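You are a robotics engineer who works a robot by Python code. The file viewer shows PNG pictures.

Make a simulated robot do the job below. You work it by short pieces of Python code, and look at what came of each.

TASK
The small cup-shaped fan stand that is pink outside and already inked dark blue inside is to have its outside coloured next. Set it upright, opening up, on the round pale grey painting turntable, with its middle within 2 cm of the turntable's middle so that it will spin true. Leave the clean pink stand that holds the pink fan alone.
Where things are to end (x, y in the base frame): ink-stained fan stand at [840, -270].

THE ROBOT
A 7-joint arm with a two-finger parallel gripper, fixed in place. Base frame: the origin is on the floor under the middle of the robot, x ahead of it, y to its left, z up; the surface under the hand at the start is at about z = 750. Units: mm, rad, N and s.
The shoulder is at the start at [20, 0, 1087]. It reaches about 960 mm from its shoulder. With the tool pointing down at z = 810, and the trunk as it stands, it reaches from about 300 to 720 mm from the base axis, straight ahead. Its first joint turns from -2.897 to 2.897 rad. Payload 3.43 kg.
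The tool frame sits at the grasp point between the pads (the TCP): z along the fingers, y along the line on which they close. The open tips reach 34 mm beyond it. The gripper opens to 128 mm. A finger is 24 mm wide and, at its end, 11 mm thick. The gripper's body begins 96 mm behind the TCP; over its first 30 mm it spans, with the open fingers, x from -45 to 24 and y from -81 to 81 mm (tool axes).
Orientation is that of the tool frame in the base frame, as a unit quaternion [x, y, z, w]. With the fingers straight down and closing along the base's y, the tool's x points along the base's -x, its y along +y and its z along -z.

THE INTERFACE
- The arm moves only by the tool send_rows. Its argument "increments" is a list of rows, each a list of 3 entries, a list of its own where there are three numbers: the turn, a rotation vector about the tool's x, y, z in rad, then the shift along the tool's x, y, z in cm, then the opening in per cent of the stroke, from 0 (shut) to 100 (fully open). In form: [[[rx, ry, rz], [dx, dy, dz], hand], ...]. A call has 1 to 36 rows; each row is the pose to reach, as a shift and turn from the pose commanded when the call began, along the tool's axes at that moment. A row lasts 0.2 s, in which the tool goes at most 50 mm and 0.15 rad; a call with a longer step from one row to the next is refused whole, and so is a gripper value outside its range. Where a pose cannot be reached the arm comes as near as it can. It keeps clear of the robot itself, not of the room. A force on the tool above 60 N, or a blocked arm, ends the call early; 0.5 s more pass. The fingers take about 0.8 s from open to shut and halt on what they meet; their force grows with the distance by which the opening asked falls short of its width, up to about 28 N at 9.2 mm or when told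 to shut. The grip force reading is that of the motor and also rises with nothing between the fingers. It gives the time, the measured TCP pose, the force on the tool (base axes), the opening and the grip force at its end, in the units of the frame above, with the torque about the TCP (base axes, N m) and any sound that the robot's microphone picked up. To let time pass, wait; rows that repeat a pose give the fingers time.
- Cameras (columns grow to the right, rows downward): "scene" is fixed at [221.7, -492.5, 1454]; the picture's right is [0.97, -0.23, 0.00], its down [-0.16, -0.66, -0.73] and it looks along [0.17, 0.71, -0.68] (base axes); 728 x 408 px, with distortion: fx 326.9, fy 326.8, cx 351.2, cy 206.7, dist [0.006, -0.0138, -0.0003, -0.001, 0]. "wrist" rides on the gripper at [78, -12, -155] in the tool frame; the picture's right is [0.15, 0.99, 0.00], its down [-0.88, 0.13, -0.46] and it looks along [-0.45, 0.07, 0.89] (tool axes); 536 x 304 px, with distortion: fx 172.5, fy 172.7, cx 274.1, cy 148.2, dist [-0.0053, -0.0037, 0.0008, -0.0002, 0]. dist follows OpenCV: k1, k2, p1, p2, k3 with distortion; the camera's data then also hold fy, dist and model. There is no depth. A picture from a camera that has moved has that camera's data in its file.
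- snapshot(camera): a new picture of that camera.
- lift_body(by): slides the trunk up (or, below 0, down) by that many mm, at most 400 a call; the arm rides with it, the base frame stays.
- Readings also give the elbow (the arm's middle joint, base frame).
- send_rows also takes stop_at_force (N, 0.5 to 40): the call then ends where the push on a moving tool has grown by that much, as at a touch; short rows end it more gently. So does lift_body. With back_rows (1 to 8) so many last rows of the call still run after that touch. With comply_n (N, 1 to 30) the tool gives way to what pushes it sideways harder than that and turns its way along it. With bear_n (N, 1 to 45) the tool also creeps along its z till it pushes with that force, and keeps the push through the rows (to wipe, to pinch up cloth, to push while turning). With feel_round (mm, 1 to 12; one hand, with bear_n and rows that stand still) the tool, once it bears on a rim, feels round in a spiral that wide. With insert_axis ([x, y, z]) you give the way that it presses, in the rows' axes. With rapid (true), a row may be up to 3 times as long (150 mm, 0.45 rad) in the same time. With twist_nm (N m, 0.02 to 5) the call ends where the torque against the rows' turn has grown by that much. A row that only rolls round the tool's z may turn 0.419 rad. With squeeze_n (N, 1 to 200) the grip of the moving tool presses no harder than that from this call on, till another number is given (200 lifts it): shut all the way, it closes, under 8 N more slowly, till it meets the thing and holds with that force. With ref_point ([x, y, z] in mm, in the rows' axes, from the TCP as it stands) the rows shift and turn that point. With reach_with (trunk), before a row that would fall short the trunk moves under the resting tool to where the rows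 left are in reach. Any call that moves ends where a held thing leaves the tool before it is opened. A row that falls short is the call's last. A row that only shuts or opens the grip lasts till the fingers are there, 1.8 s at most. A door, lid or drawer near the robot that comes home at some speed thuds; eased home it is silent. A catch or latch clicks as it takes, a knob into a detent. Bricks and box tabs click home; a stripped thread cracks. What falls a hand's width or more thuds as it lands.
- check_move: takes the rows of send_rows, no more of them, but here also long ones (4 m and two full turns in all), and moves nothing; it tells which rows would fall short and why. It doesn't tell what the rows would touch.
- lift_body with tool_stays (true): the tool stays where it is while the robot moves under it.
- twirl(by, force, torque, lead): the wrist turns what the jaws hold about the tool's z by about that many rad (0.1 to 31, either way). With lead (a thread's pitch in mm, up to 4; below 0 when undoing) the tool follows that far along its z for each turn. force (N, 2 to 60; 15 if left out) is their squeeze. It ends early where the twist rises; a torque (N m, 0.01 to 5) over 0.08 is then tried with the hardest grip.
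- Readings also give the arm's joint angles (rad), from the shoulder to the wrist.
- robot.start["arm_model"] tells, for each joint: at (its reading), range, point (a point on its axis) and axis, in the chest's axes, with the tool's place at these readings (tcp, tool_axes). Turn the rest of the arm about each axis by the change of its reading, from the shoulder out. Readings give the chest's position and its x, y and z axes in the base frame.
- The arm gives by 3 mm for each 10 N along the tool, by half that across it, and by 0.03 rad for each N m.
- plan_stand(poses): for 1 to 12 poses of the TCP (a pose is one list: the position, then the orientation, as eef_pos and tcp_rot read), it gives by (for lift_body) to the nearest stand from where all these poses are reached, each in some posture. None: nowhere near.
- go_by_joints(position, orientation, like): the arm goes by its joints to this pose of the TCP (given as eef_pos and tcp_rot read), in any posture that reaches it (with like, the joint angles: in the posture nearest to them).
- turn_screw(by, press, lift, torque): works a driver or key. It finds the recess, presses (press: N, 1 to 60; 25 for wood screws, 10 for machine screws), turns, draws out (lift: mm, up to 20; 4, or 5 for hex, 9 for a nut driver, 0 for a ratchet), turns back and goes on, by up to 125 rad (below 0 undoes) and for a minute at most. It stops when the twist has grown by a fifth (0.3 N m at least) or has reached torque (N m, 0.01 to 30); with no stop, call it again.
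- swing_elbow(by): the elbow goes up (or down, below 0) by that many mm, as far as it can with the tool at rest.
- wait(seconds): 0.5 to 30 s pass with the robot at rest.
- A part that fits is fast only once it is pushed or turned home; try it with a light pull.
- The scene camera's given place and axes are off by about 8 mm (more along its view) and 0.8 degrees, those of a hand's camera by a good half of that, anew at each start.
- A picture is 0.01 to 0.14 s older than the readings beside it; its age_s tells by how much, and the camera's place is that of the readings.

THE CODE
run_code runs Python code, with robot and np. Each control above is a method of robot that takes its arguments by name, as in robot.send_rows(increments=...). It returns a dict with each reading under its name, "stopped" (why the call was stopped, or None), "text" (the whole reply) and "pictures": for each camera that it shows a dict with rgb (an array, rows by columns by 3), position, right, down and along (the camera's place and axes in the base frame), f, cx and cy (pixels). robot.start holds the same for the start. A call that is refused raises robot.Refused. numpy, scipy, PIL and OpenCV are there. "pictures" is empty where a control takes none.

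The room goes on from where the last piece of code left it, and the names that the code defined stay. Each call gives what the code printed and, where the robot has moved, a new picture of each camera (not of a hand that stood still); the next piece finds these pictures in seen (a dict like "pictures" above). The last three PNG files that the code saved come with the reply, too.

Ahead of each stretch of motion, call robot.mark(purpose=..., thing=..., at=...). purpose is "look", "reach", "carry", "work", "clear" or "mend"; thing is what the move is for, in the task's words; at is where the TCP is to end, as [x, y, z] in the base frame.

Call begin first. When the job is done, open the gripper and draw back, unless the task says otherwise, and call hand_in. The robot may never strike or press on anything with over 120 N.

Request:
begin()

```text
The code runs in /workdir/runs/start0.
t: 0.0
eef_pos: [484.8, -39.3, 1005.2]
tcp_rot: [0.001, 1.0, 0.0, 0.0]
ft_force: [-0.3, 0.2, 0.7]
moment: [0.01, 0.0, -0.02]
opening: 128.0
finger_force: 0.0
joint angles: [0.086, 0.337, 0.002, 1.805, 0.0, 0.998, -0.084]
elbow: [172.4, -11.2, 1414.6]
trunk travel left (down, up): [-151.0, 173.0]
chest position: [0.2, 0.5, 1087.7]
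chest axes: [[1.0, -0.0002, 0.0], [0.0002, 1.0, 0.0], [0.0, 0.0, 1.0]]
at 0 s; pictures: scene, wrist
```

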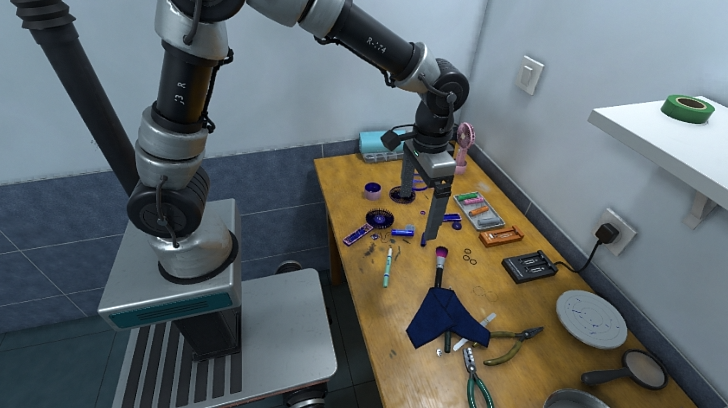

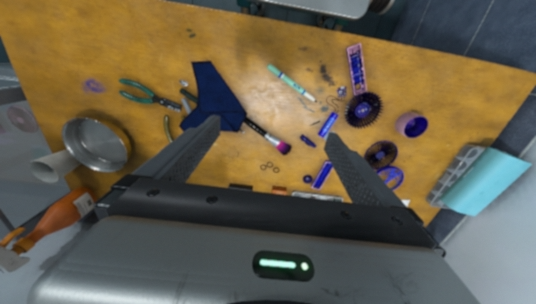

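```python
import cv2, json
from PIL import Image
from scipy.spatial.transform import Rotation as R
S=robot.start
print({k:(v if k not in('pictures',) else None) for k,v in S.items()})
for c,p in S['pictures'].items():
    print(c,{k:v for k,v in p.items() if k!='rgb'})
def crop(p,x0,y0,x1,y1,s,name):
    im=Image.fromarray(np.asarray(p['rgb']).astype(np.uint8)).crop((x0,y0,x1,y1)).resize(((x1-x0)*s,(y1-y0)*s),Image.BICUBIC)
    im.save(name)
crop(S['pictures']['scene'],330,110,510,260,6,'a.png')
crop(S['pictures']['scene'],520,240,700,408,6,'b.png')
crop(S['pictures']['wrist'],330,60,490,210,6,'c.png')
```

```text
{'stopped': None, 'text': 't: 0.0\neef_pos: [484.8, -39.3, 1005.2]\ntcp_rot: [0.001, 1.0, 0.0, 0.0]\nft_force: [-0.3, 0.2, 0.7]\nmoment: [0.01, 0.0, -0.02]\nopening: 128.0\nfinger_force: 0.0\njoint angles: [0.086, 0.337, 0.002, 1.805, 0.0, 0.998, -0.084]\nelbow: [172.4, -11.2, 1414.6]\ntrunk travel left (down, up): [-151.0, 173.0]\nchest position: [0.2, 0.5, 1087.7]\nchest axes: [[1.0, -0.0002, 0.0], [0.0002, 1.0, 0.0], [0.0, 0.0, 1.0]]', 't': 0.0, 'eef_pos': [484.8, -39.3, 1005.2], 'tcp_rot': [0.001, 1.0, 0.0, 0.0], 'ft_force': [-0.3, 0.2, 0.7], 'moment': [0.01, 0.0, -0.02], 'opening': 128.0, 'finger_force': 0.0, 'joint angles': [0.086, 0.337, 0.002, 1.805, 0.0, 0.998, -0.084], 'elbow': [172.4, -11.2, 1414.6], 'trunk travel left (down, up)': [-151.0, 173.0], 'chest position': [0.2, 0.5, 1087.7], 'chest axes': [[1.0, -0.0002, 0.0], [0.0002, 1.0, 0.0], [0.0, 0.0, 1.0]], 'pictures': None, 'arm_model': {'at': [0.0857, 0.33755, 0.0014, 1.80519, -0.00052, 0.99885, -0.08395], 'range': [[-2.86234, 2.86234], [-1.46608, 2.05949], [-2.56563, 2.56563], [0.03491, 2.56563], [-2.86234, 2.86234], [-2.00713, 2.00713], [-3.00197, 3.00197]], 'point': [[20.0, 0.0, -150.0], [20.0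, 0.0, 0.0], [55.6, -3.1, 101.9], [172.6, -13.1, 327.8], [285.9, -22.6, 297.4], [485.3, -39.4, 168.6], [485.3, -39.4, 98.6]], 'axis': [[0.0, 0.0, -1.0], [0.0856, 0.9963, 0.0], [0.33, -0.0284, 0.9436], [0.0843, 0.9964, 0.0005], [0.8379, -0.0706, -0.5413], [0.084, 0.9965, 0.0], [0.0, 0.0, -1.0]], 'slides': [False, False, False, False, False, False, False], 'tcp': [485.3, -39.4, -82.4], 'tool_axes': [[-1.0, 0.0002, 0.0], [0.0002, 1.0, 0.0], [0.0, 0.0, -1.0]]}}
scene {'position': array([ 221.7, -492.5, 1454. ]), 'right': array([ 0.9727, -0.2322,  0.    ]), 'down': array([-0.1577, -0.6604, -0.7341]), 'along': array([ 0.1705,  0.7141, -0.679 ]), 'f': 326.9, 'cx': 351.2, 'cy': 206.7, 'fy': 326.8, 'dist': array([ 0.006 , -0.0138, -0.0003, -0.001 ,  0.    ]), 'model': 'radial', 'age_s': 0.029}
wrist {'position': array([ 407.5,  -50.9, 1159.9]), 'right': array([-1.464e-01,  9.893e-01, -7.000e-04]), 'down': array([0.8805, 0.1305, 0.4558]), 'along': array([ 0.4511,  0.0661, -0.89  ]), 'f': 172.5, 'cx': 274.1, 'cy': 148.2, 'fy': 172.7, 'dist': array([-0.0053, -0.0037,  0.0008, -0.0002,  0.    ]), 'model': 'radial', 'age_s': 0.041}
at 0 s; pictures: a.png, b.png, c.png
```

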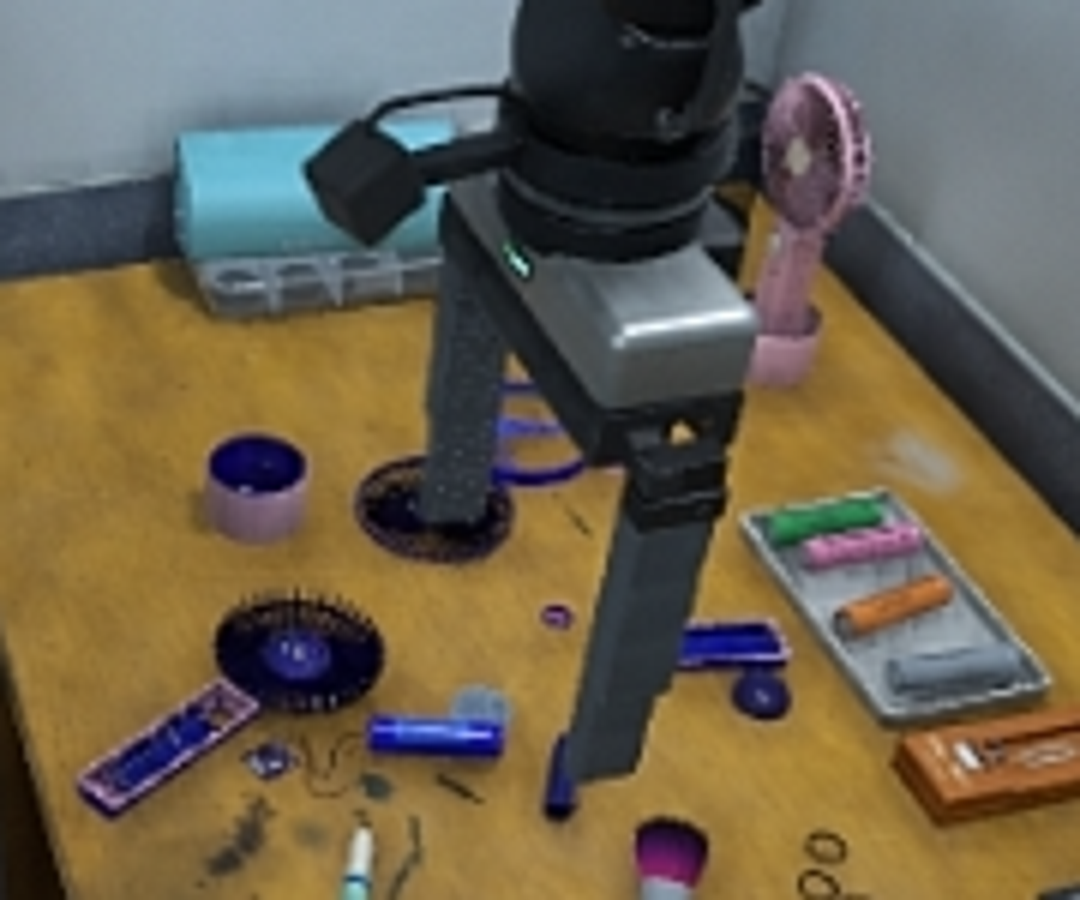

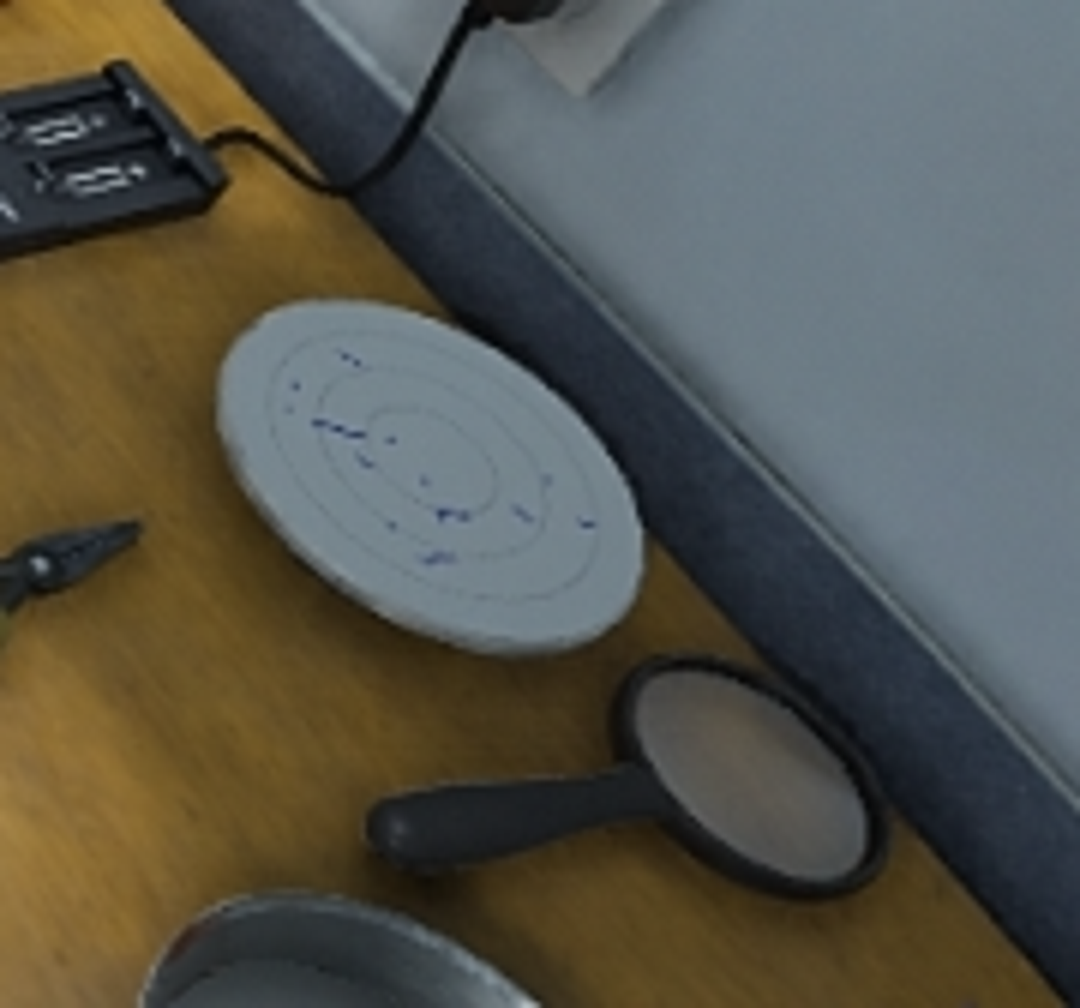

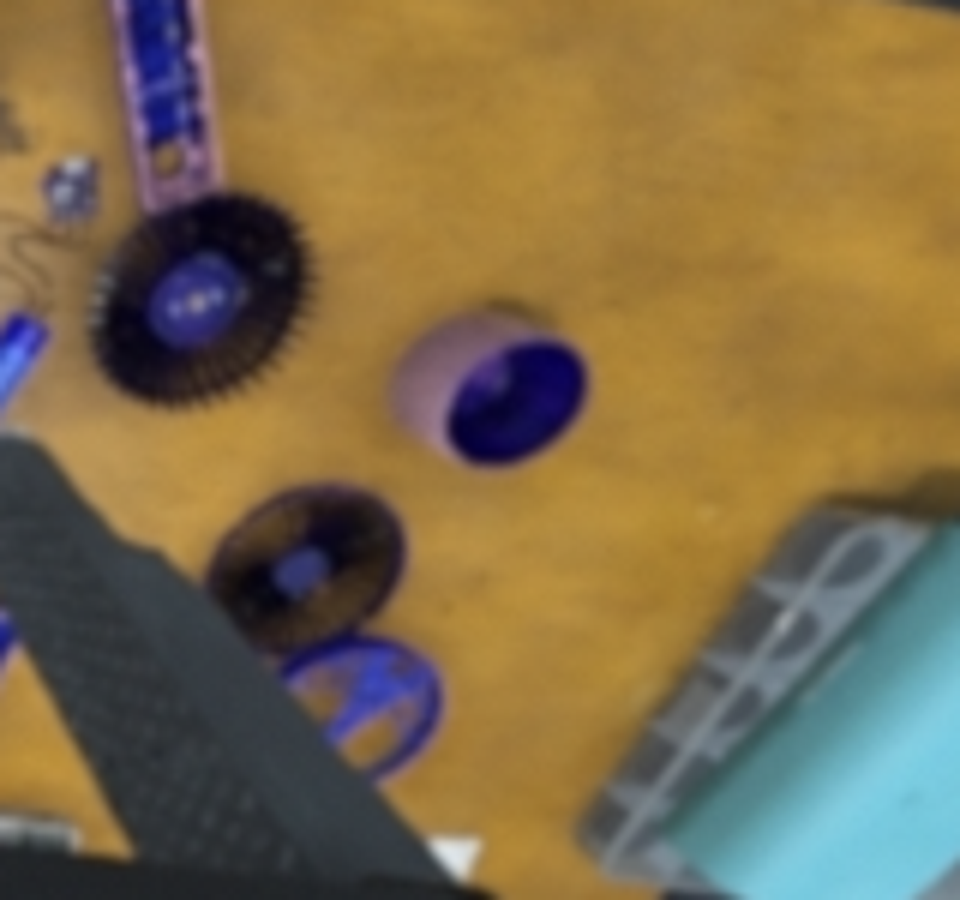

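```python
def K(p): return np.array([[p['f'],0,p['cx']],[0,p['fy'],p['cy']],[0,0,1]])
def ray(p,u,v):
    n=cv2.undistortPoints(np.array([[[u,v]]],float),K(p),np.array(p['dist'],float))[0,0]
    d=n[0]*np.array(p['right'])+n[1]*np.array(p['down'])+np.array(p['along'])
    return np.array(p['position'],float),d/np.linalg.norm(d)
def onz(p,u,v,z):
    o,d=ray(p,u,v); return o+d*(z-o[2])/d[2]
def onx(p,u,v,x):
    o,d=ray(p,u,v); return o+d*(x-o[0])/d[0]
def proj(p,P):
    P=np.atleast_2d(P).astype(float)-p['position']
    c=np.stack([P@p['right'],P@p['down'],P@p['along']],1)
    return cv2.projectPoints(c,np.zeros(3),np.zeros(3),K(p),np.array(p['dist'],float))[0][:,0]
def tri(rs):
    A=np.zeros((3,3));b=np.zeros(3)
    for o,d in rs:
        M=np.eye(3)-np.outer(d,d);A+=M;b+=M@o
    X=np.linalg.solve(A,b)
    return X,[np.linalg.norm(np.cross(X-o,d)) for o,d in rs]
sc=S['pictures']['scene'];wr=S['pictures']['wrist']
def cs(x,y,x0,y0,s): return (x0+x/s-0.5,y0+y/s-0.5)
print('rim',tri([ray(sc,*cs(257,463,330,110,6)),ray(wr,*cs(517,402,330,60,6))]))
print('fan guard',tri([ray(sc,*cs(296,653,330,110,6)),ray(wr,*cs(197,300,330,60,6))]))
for z in (750,780,790,800):
    print(z,'rim',onz(sc,*cs(257,463,330,110,6),z),onz(wr,*cs(517,402,330,60,6),z),'w',np.linalg.norm(onz(sc,*cs(206,463,330,110,6),z)-onz(sc,*cs(309,463,330,110,6),z)))
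print('bottom front',onz(sc,*cs(257,543,330,110,6),750))
for z in (750,760,770,780,790,800):
    print(z,'tt',onz(sc,*cs(432,465,520,240,6),z), np.linalg.norm(onz(sc,*cs(240,340,520,240,6),z)-onz(sc,*cs(625,605,520,240,6),z)))
for uv in [(470,160),(540,240),(595,292),(690,395)]: print('edge',onz(sc,*uv,750))
for uv in [(314,160),(383,405)]: print('fedge',onz(sc,*uv,750))
crop(sc,540,60,728,280,5,'a.png')
crop(sc,0,0,728,408,2,'b.png')
crop(wr,0,0,536,304,3,'c.png')
```

```text
rim (array([500.79014795, 340.06921175, 736.44140448]), [np.float64(5.52774295077177), np.float64(5.527742950771429)])
fan guard (array([475.92369543, 179.0318936 , 745.28228143]), [np.float64(6.473278428491761), np.float64(6.473278428491604)])
750 rim [491.59783774 328.72833851 750.        ] [501.88751696 323.57891646 750.        ] w 58.32842113626252
780 rim [480.09650943 293.73281272 780.        ] [494.97942838 296.17133536 780.        ] w 55.842835008296824
790 rim [476.26273332 282.06763745 790.        ] [492.67673219 287.03547499 790.        ] w 55.01430629897491
800 rim [472.42895722 270.40246219 800.        ] [490.374036   277.89961462 800.        ] w 54.18577758965305
bottom front [472.59990505 263.11312218 750.        ]
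750 tt [ 855.54835403 -250.64409593  750.        ] 145.11960300188233
760 tt [ 846.54482628 -254.07954911  760.        ] 143.0582450046965
770 tt [ 837.54129852 -257.51500229  770.        ] 140.99688700751068
780 tt [ 828.53777077 -260.95045548  780.        ] 138.93552901032487
790 tt [ 819.53424301 -264.38590866  790.        ] 136.87417101313903
800 tt [ 810.53071525 -267.82136184  800.        ] 134.81281301595322
edge [892.05514117 395.30533769 750.        ]
edge [891.17269188 -14.04594046 750.        ]
edge [ 914.5993447 -195.9041591  750.       ]
edge [ 924.99134897 -443.69681918  750.        ]
fedge [322.75971651 531.1134977  750.        ]
fedge [ 327.9779482  -310.64734972  750.        ]
at 0 s; pictures: a.png, b.png, c.png
```

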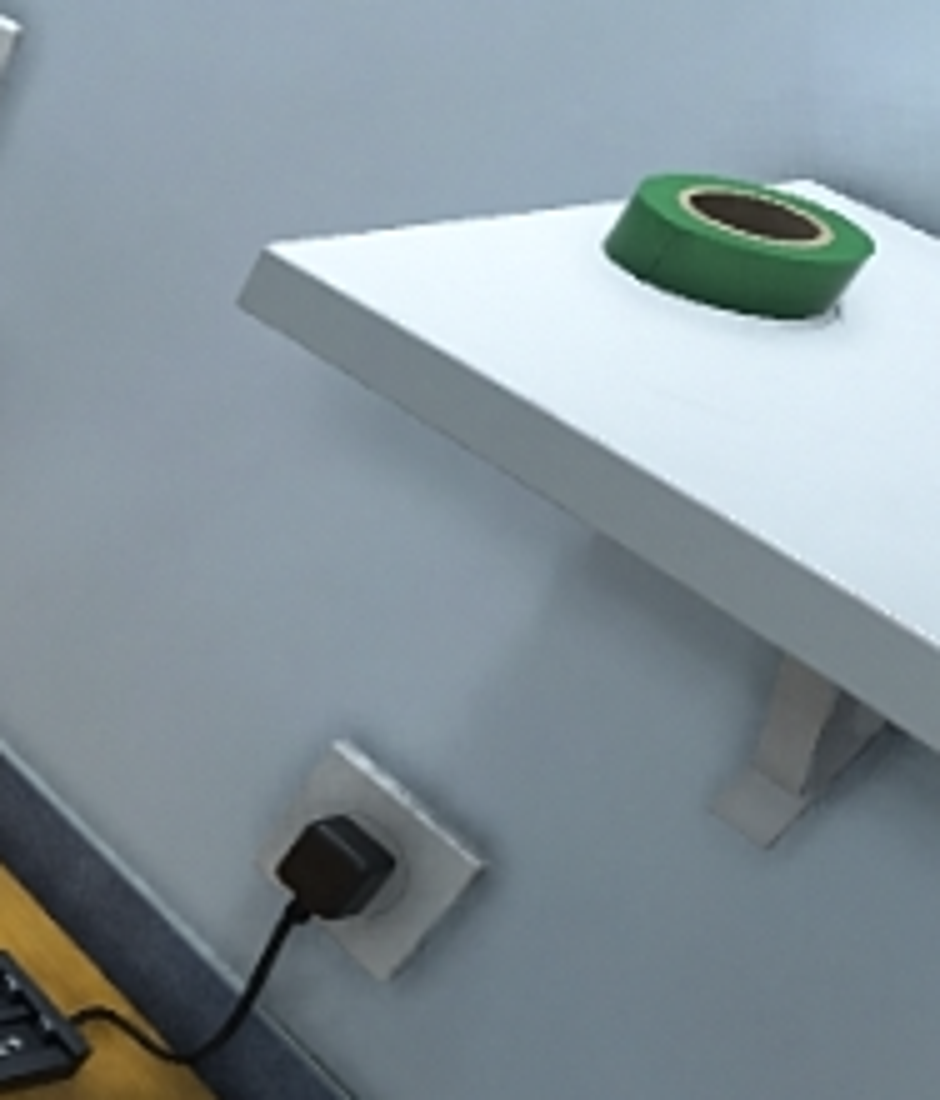

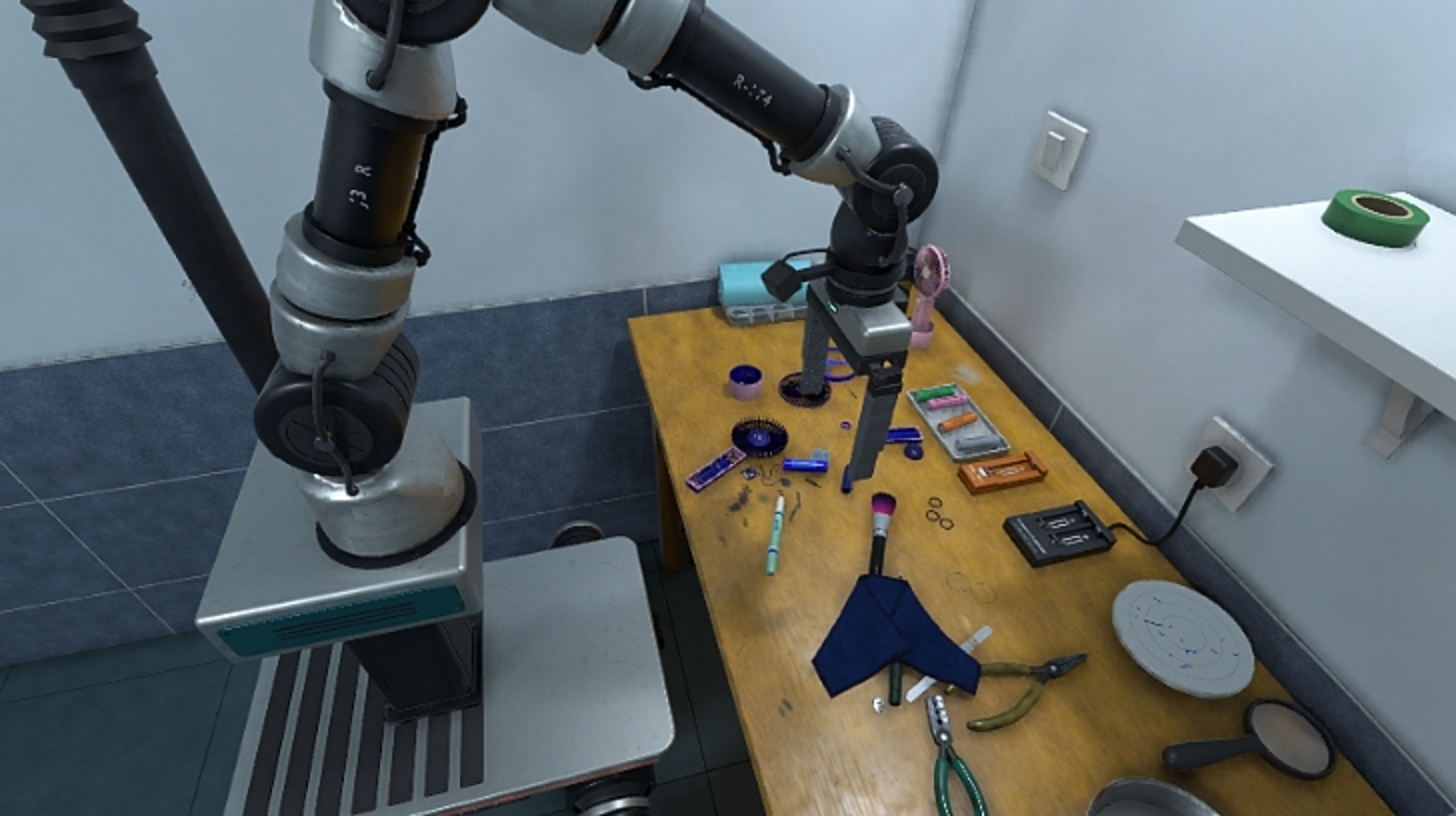

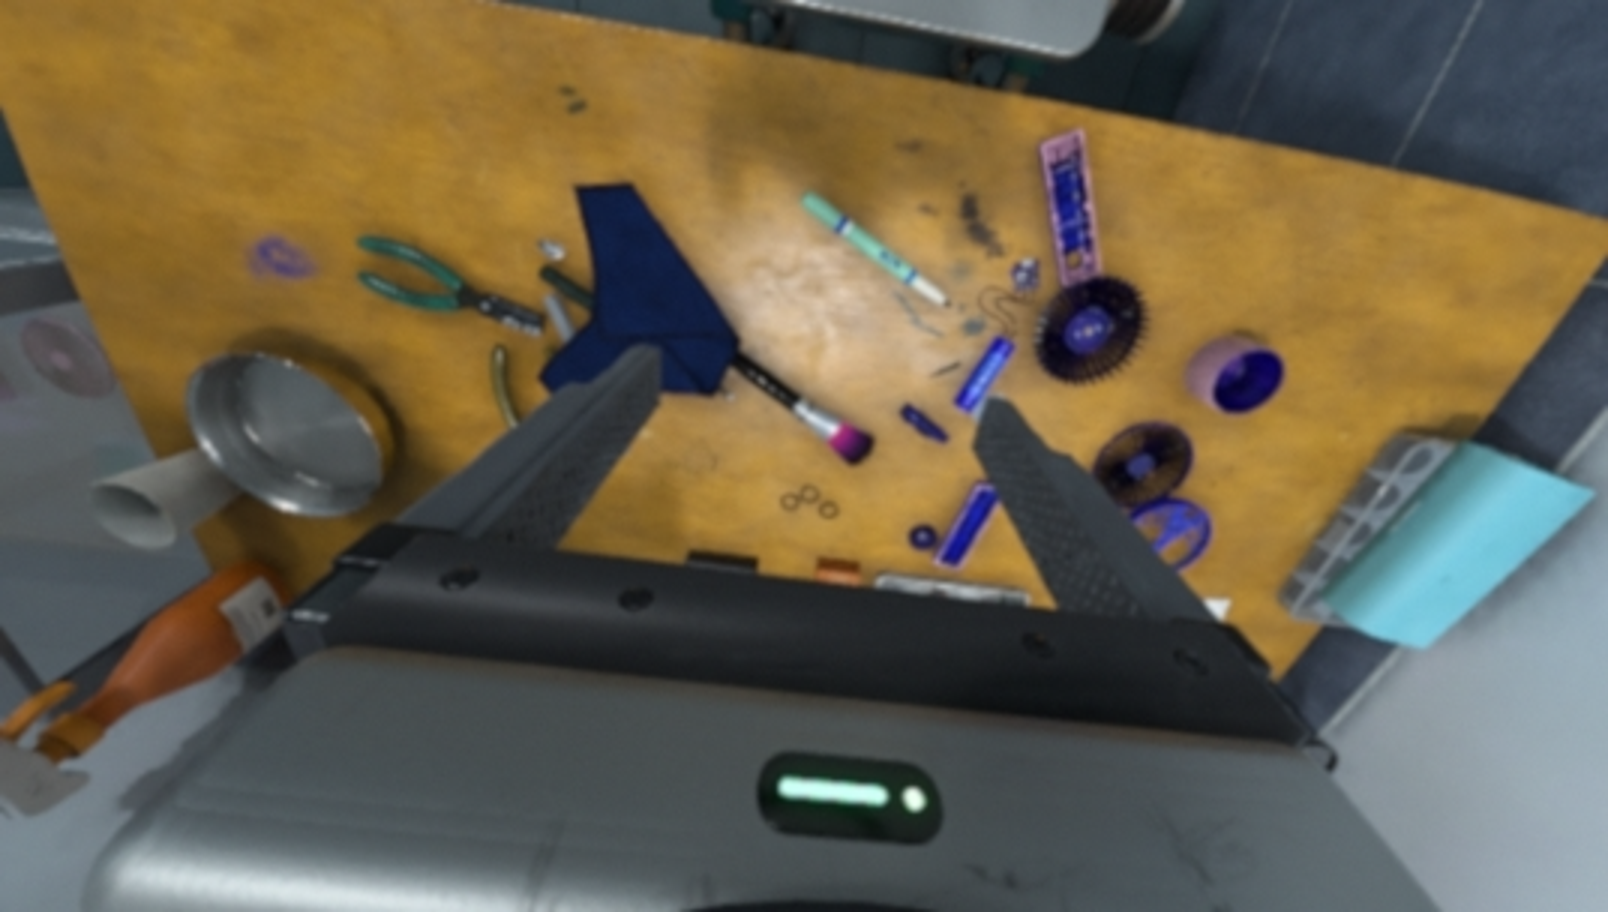

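```python
np.set_printoptions(precision=2,suppress=True)
for wx in (915,930,950):
    b=onx(sc,701,96,wx); print(wx,'shelf back',b,'front',onz(sc,593,109,b[2]),'bracket low',onx(sc,693,229,wx),'plug',onx(sc,606,233,wx-25))
def Rt(az,tilt):
    az,t=np.radians([az,tilt])
    M=np.array([[-np.cos(t),0,np.sin(t)],[0,1,0],[-np.sin(t),0,-np.cos(t)]])
    return R.from_euler('z',az)*R.from_matrix(M)
cmd=[np.array(S['eef_pos'],float),R.from_quat(S['tcp_rot'])]
def rows_of(ps,base=None):
    p0,r0=base or cmd
    return [[list(map(float,(r0.inv()*r).as_rotvec())),list(map(float,r0.inv().apply(np.array(p)-p0)/10)),float(h)] for p,r,h in ps]
for tilt in (40,45,50,55):
    rp=Rt(-18,tilt);rg=Rt(32,tilt)
    pp=np.array([840,-270,805])-rp.apply([0,0,20]); pg=np.array([490,290,776])-rg.apply([0,0,20])
    print(tilt,robot.plan_stand(poses=[list(pp)+list(rp.as_quat()),list(pp+[0,0,50])+list(rp.as_quat()),list(pg)+list(rg.as_quat())])['text'])
    print(robot.check_move(increments=rows_of([(pg+[-40,-25,80],rg,70),(pg,rg,70),(pg+[0,0,100],rg,70),(pp+[0,0,50],rp,70),(pp,rp,70)]))['text'])
```

```text
915 shelf back [ 915.   -121.35 1224.22] front [ 692.35 -122.25 1224.22] bracket low [ 915.   -246.88 1029.08] plug [ 890.   -144.18  916.99]
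930 shelf back [ 930.   -113.32 1219.25] front [ 702.53 -114.24 1219.25] bracket low [ 930.   -241.57 1019.89] plug [ 905.   -136.36  904.94]
950 shelf back [ 950.   -102.61 1212.62] front [ 716.11 -103.56 1212.62] bracket low [ 950.   -234.48 1007.63] plug [ 925.   -125.94  888.87]
40 by: None
every row is in reach
45 by: 0.0
every row is in reach
50 by: 0.0
every row is in reach
55 by: -100.0
every row is in reach
at 0 s; pictures: scene, wrist
```

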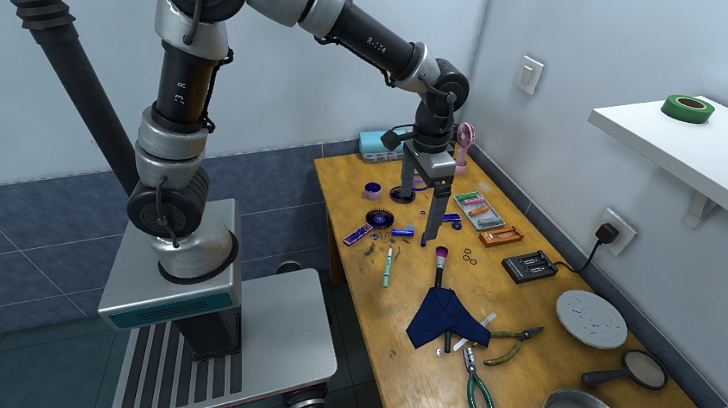

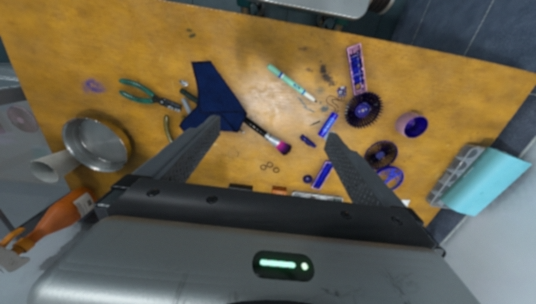

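```python
def top(p,x0,x1,y0,y1,z,s=3):
    xs=np.arange(x1,x0,-1/s);ys=np.arange(y1,y0,-1/s)
    X,Y=np.meshgrid(xs,ys,indexing='ij')
    uv=proj(p,np.stack([X.ravel(),Y.ravel(),np.full(X.size,z)],1)).reshape(*X.shape,2).astype(np.float32)
    im=cv2.remap(np.asarray(p['rgb']).astype(np.uint8),uv[...,0],uv[...,1],cv2.INTER_CUBIC)
    for x in range(int(np.ceil(x0/50))*50,x1,50):
        r=int((x1-x)*s);cv2.line(im,(0,r),(im.shape[1],r),(255,255,255),1);cv2.putText(im,str(x),(2,r-2),0,0.45,(255,255,255))
    for y in range(int(np.ceil(y0/50))*50,y1,50):
        c=int((y1-y)*s);cv2.line(im,(c,0),(c,im.shape[0]),(255,255,255),1);cv2.putText(im,str(y),(c+2,12),0,0.45,(255,255,255))
    return im
Image.fromarray(np.hstack([top(sc,360,680,100,380,750,2.5),top(wr,360,680,100,380,750,2.5)])).save('a.png')
```

```text
at 0 s; pictures: a.png
```

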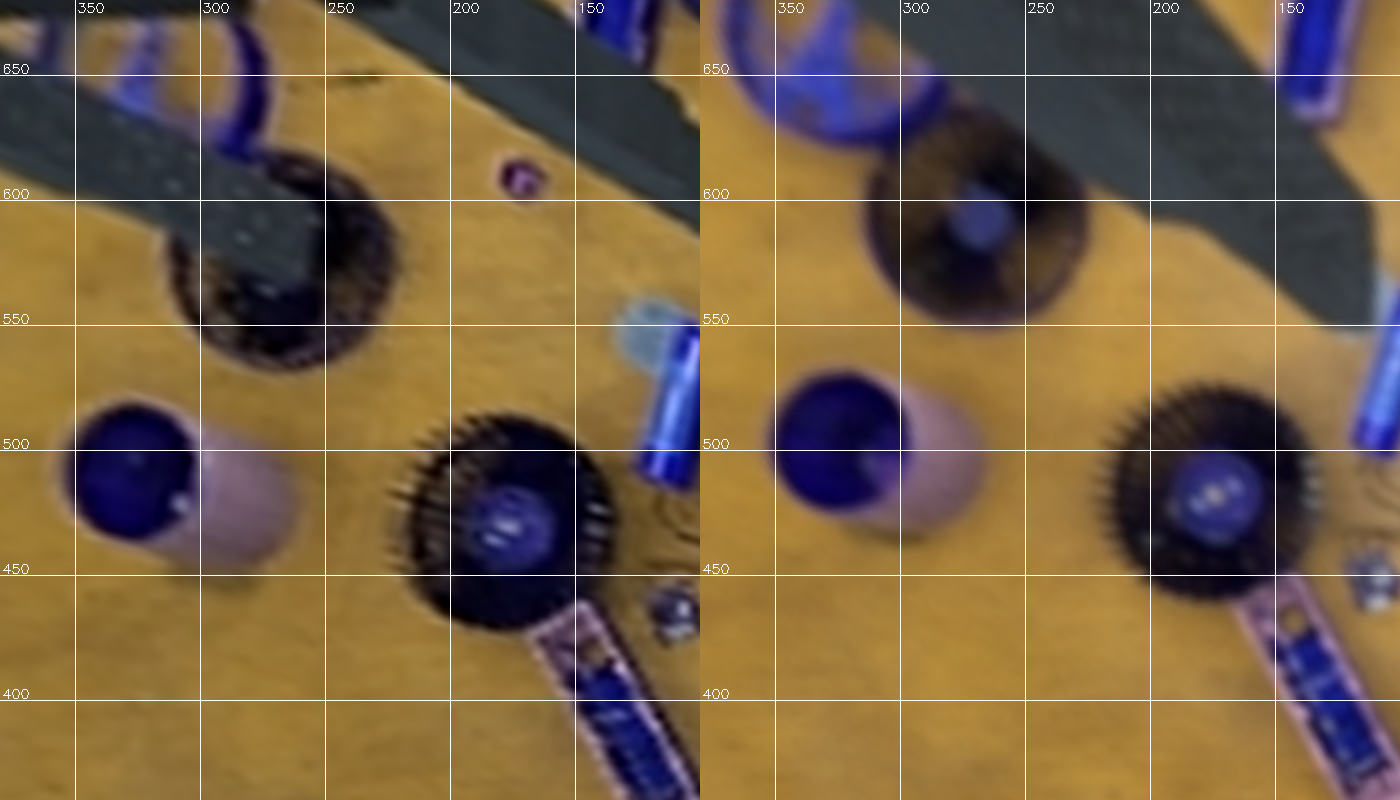

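```python
TILT=47
SH=np.array([20.,0.])
def azof(p): return np.degrees(np.arctan2(p[1]-SH[1],p[0]-SH[0]))
def ss(t): t=np.clip(t,0,1); return t*t*(3-2*t)
def steps(ps):
    p,r=cmd;mx=[0,0]
    for q,s,h in ps:
        mx=[max(mx[0],np.linalg.norm(q-p)),max(mx[1],(r.inv()*s).magnitude())];p,r=q,s
    return mx
log=[]
def go(ps,**kw):
    o=robot.send_rows(increments=rows_of(ps),**kw)
    if o['stopped'] is None: cmd[0],cmd[1]=np.array(ps[-1][0],float),ps[-1][1]
    else: cmd[0],cmd[1]=np.array(o['eef_pos'],float),R.from_quat(o['tcp_rot'])
    log.append(o);print(o['text']);print('stopped',o['stopped'],'cmd',cmd[0],'rot err',np.degrees((cmd[1].inv()*R.from_quat(o['tcp_rot'])).as_rotvec()))
    return o
cup=np.array([490.,292.,774.])
AZ=azof(cup);rg=Rt(AZ,TILT)
pg=cup-rg.apply([0,0,20]);pre=pg-rg.apply([0,0,55])+[0,0,20]
p0=cmd[0].copy();N=15;ps=[]
a0=azof(p0);r0=np.linalg.norm(p0[:2]-SH);r1=np.linalg.norm(pre[:2]-SH)
for i in range(1,N+1):
    s=ss(i/N);a=np.radians(a0+(AZ-a0)*s);rr=r0+(r1-r0)*s
    ps.append((np.array([SH[0]+rr*np.cos(a),rr*np.sin(a),p0[2]+(pre[2]-p0[2])*s**1.4]),Rt(AZ*s,TILT*s),100+(63-100)*s))
print(AZ,pre,steps(ps));c=robot.check_move(increments=rows_of(ps))['text'];print(c)
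if c.startswith('every'):
    robot.mark(purpose='reach',thing='ink-stained fan stand',at=[float(v) for v in pg])
    o=go(ps)
```

```text
31.85171673492205 [443.41 263.05 845.15] [np.float64(35.493245240875716), 0.09893757371056029]
every row is in reach
t: 3.5
eef_pos: [443.1, 263.2, 844.2]
tcp_rot: [-0.253, 0.882, 0.11, 0.381]
ft_force: [1.1, -0.2, -1.2]
moment: [0.03, -0.02, 0.02]
opening: 81.1
finger_force: 0.1
joint angles: [-0.518, 0.621, 0.037, 2.403, 0.012, -0.7, -0.031]
elbow: [225.3, 118.8, 1358.4]
joints allow a turn about the tool's z of: [5.061, -5.061]
trunk travel left (down, up): [-151.0, 173.0]
chest position: [0.2, 0.5, 1087.7]
chest axes: [[1.0, 0.0, 0.0], [0.0, 1.0, 0.0], [0.0, 0.0, 1.0]]
stopped None cmd [443.41 263.05 845.15] rot err [-0.19  0.25 -0.08]
at 4 s; pictures: scene, wrist
```

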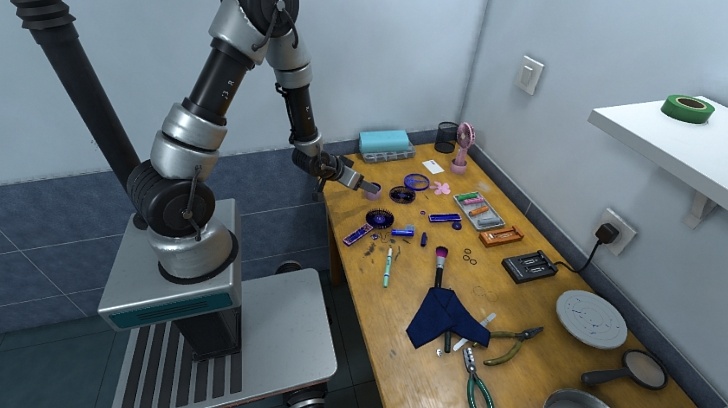

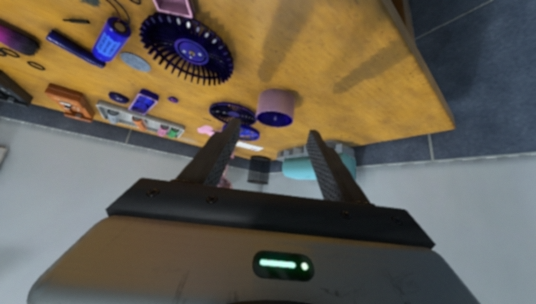

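```python
w1=seen['wrist'];s1=seen['scene']
print({k:v for k,v in w1.items() if k!='rgb'})
crop(w1,220,70,330,160,10,'a.png')
crop(s1,280,120,420,230,7,'b.png')
crop(wr,385,100,440,150,16,'c.png')
o=log[-1];P=np.array(o['eef_pos']);Q=R.from_quat(o['tcp_rot'])
for y in (-40.5,40.5):
    print([ (proj(w1,P+Q.apply([x,y,34]))[0]+0.5-[220,70])*10 for x in(-12,0,12)], (proj(s1,P+Q.apply([0,y*51.5/40.5,34]))[0]+0.5-[280,120])*7)
```

```text
{'position': array([307.7, 165.1, 893.5]), 'right': array([-0.61,  0.79, -0.11]), 'down': array([0.16, 0.25, 0.95]), 'along': array([ 0.78,  0.56, -0.28]), 'f': 172.5, 'cx': 274.1, 'cy': 148.2, 'fy': 172.7, 'dist': array([-0.01, -0.  ,  0.  , -0.  ,  0.  ]), 'model': 'radial', 'age_s': 0.04}
[array([195.59, 698.23]), array([201.32, 605.55]), array([207.38, 507.8 ])] [718.17 479.99]
[array([854.13, 786.72]), array([876.84, 698.76]), array([900.74, 606.12])] [546.73 379.17]
at 4 s; pictures: a.png, b.png, c.png
```

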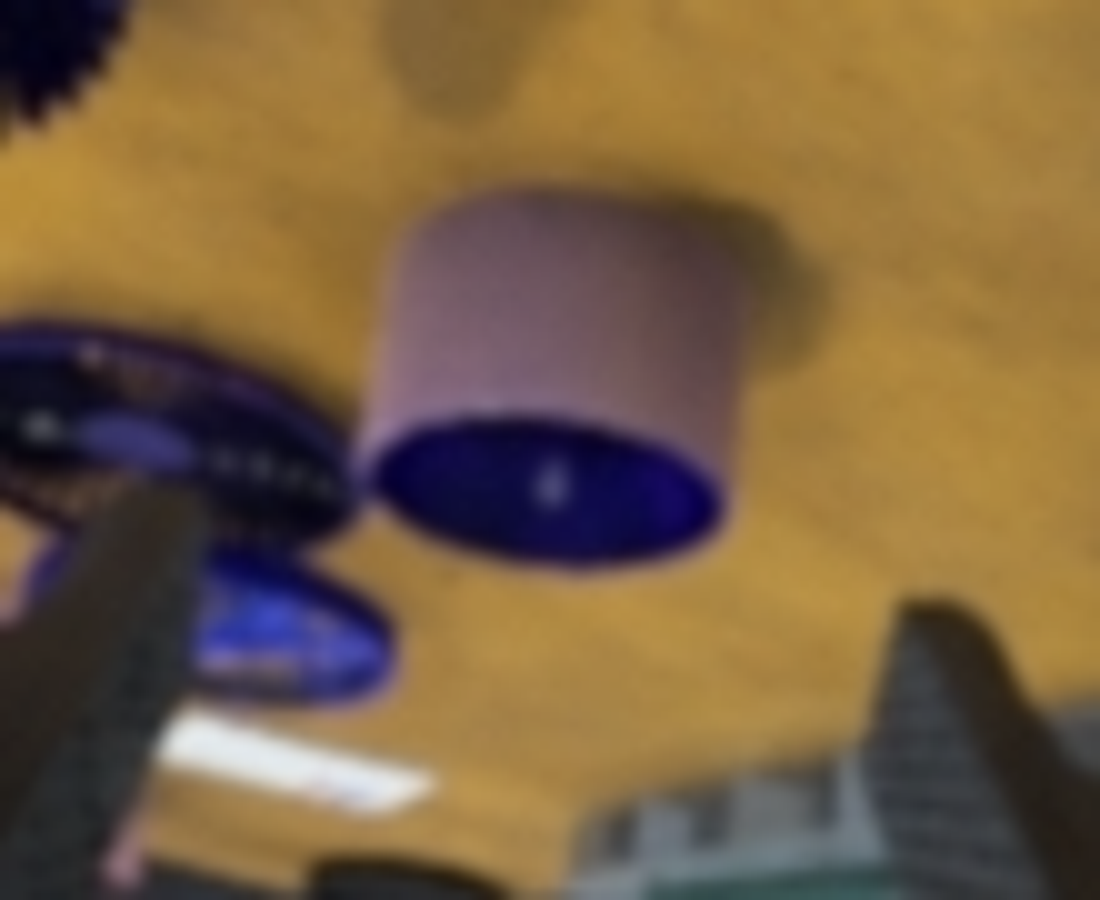

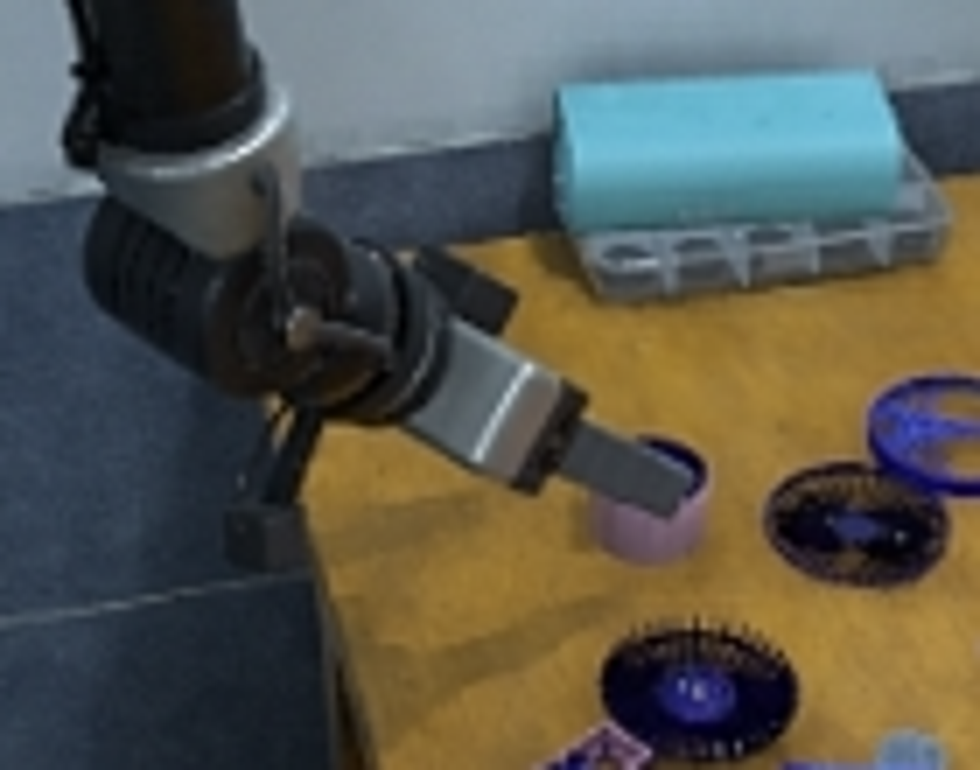

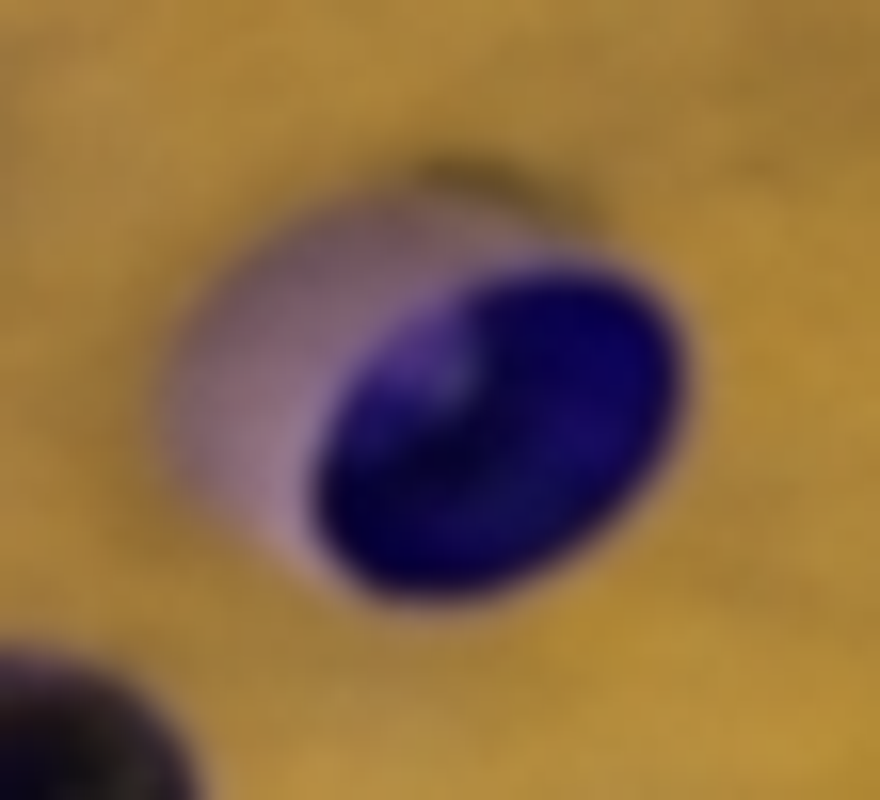

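```python
from scipy.optimize import least_squares
print('rim',tri([ray(w1,*cs(549,492,220,70,10)),ray(wr,*cs(497,435,385,100,16))]))
th=np.linspace(0,2*np.pi,720)
def circ(c,r,z): return np.stack([c[0]+r*np.cos(th),c[1]+r*np.sin(th),np.full_like(th,z)],1)
def dist_to(uv,pts):
    return [cv2.pointPolygonTest(uv.astype(np.float32).reshape(-1,1,2),(float(a),float(b)),True) for a,b in pts]
in1=[cs(*q,220,70,10) for q in [(372,478),(420,432),(520,415),(620,428),(700,465),(724,505),(680,550),(580,568),(480,555),(400,518)]]
in0=[cs(*q,385,100,16) for q in [(312,500),(345,400),(470,288),(570,265),(650,300),(686,380),(650,490),(550,575),(440,605),(350,575)]]
out1=[cs(*q,220,70,10) for q in [(365,420),(383,300),(420,222),(480,193),(560,187),(650,202),(720,240),(750,300),(738,420),(732,500)]]
out0=[cs(*q,385,100,16) for q in [(270,555),(180,490),(155,410),(200,295),(300,210),(400,185),(500,212)]]
def res(x):
    c=x[:2];zt,ri,ro,zb=x[2:]
    r=dist_to(proj(w1,circ(c,ri,zt)),in1)+dist_to(proj(wr,circ(c,ri,zt)),in0)
    for p,pts in((w1,out1),(wr,out0)):
        h=cv2.convexHull(proj(p,np.vstack([circ(c,ro,zt),circ(c,ro,zb)])).astype(np.float32))
        r+=dist_to(h,pts)
    return np.array(r)
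f=least_squares(res,[492,293,783,25,27,750],diff_step=1e-3,x_scale=1);print(f.x,np.abs(f.fun).max())
for zb in (748,750,752):
    f2=least_squares(lambda x:res(np.r_[x,zb]),f.x[:5],diff_step=1e-3);print(zb,f2.x,np.abs(f2.fun).max())
Image.fromarray(np.hstack([top(w1,360,680,60,380,750,2.2),top(wr,360,680,60,380,750,2.2)])).save('a.png')
```

```text
rim (array([495.05, 295.52, 781.78]), [np.float64(0.7259434359564222), np.float64(0.7259434359564707)])
[495.8  295.7  782.76  25.49  27.65 749.57] 1.0686268746818355
748 [496.48 296.38 782.24  25.57  27.4 ] 1.0279207398739343
750 [495.62 295.51 782.9   25.46  27.72] 1.0798076394823357
752 [494.74 294.64 783.55  25.37  28.06] 1.129852534869312
at 4 s; pictures: a.png
```

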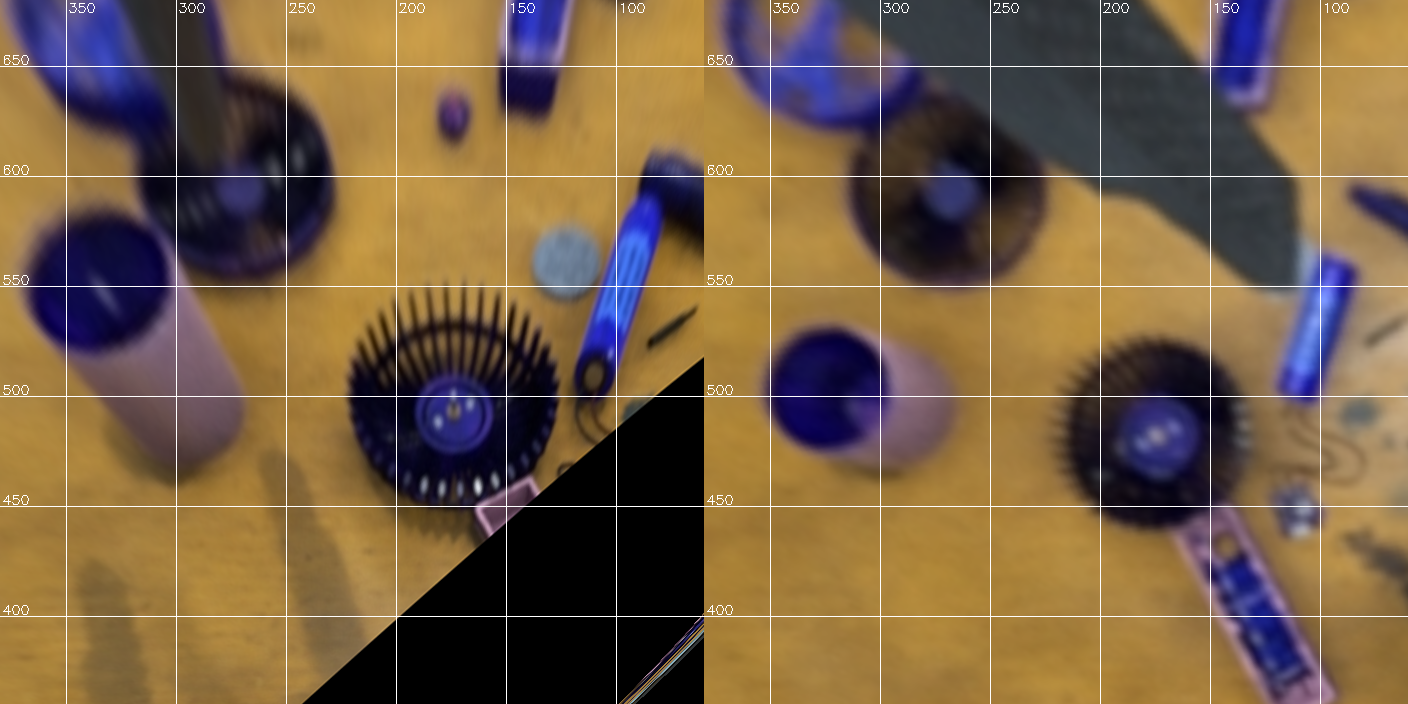

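```python
cup=np.array([495.3,295.2,774.5])
pg=cup-rg.apply([0,0,20])
p0=cmd[0].copy();N=7
ps=[(p0+(pg-p0)*ss(i/N),rg,63-3*ss(i/N)) for i in range(1,N+1)]
c=robot.check_move(increments=rows_of(ps))['text'];print(c,steps(ps))
if c.startswith('every'):
    robot.mark(purpose='reach',thing='ink-stained fan stand',at=[float(v) for v in pg])
    o=go(ps)
```

```text
every row is in reach [np.float64(15.646107418141439), 0]
t: 5.6
eef_pos: [482.7, 287.5, 787.1]
tcp_rot: [-0.253, 0.882, 0.11, 0.381]
ft_force: [1.0, 0.4, -1.0]
moment: [0.04, -0.01, -0.01]
opening: 78.0
finger_force: 0.0
joint angles: [-0.518, 0.831, 0.037, 2.208, 0.01, -0.714, -0.037]
elbow: [270.7, 142.4, 1305.2]
joints allow a turn about the tool's z of: [5.061, -5.061]
trunk travel left (down, up): [-151.0, 173.0]
chest position: [0.2, 0.5, 1087.7]
chest axes: [[1.0, 0.0, 0.0], [0.0, 1.0, 0.0], [0.0, 0.0, 1.0]]
stopped None cmd [482.88 287.48 788.14] rot err [-0.19  0.25 -0.08]
at 6 s; pictures: scene, wrist
```

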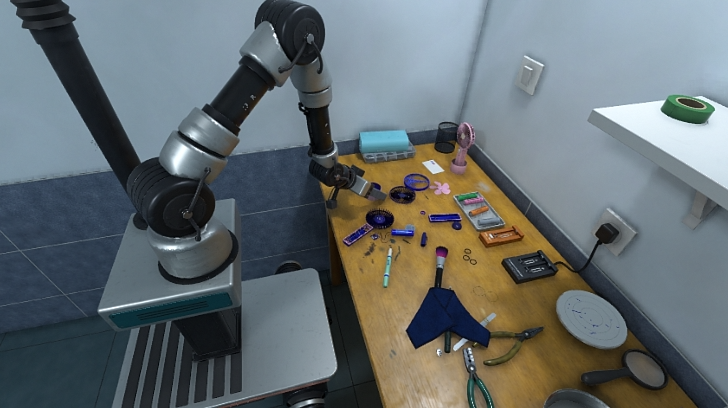

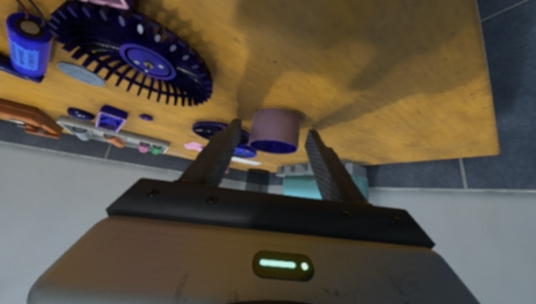

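```python
w2=seen['wrist'];s2=seen['scene']
def over(p,x0,y0,x1,y1,s,curves,name):
    im=np.array(Image.fromarray(np.asarray(p['rgb']).astype(np.uint8)).crop((x0,y0,x1,y1)).resize(((x1-x0)*s,(y1-y0)*s),Image.BICUBIC))
    for C in curves:
        uv=(proj(p,C)+0.5-[x0,y0])*s
        for u in uv[::max(1,len(uv)//48)]: cv2.circle(im,(int(u[0]),int(u[1])),2,(0,255,0),-1)
    Image.fromarray(im).save(name)
o=log[-1];P=np.array(o['eef_pos']);Q=R.from_quat(o['tcp_rot'])
tips=np.array([P+Q.apply([x,y,34]) for x in(-12,12) for y in(-39,39)])
over(w2,215,90,335,180,9,[circ(cup,27.6,750),circ(cup,27.6,783),tips],'a.png')
crop(s2,320,150,420,230,10,'b.png')
```

```text
at 6 s; pictures: a.png, b.png
```

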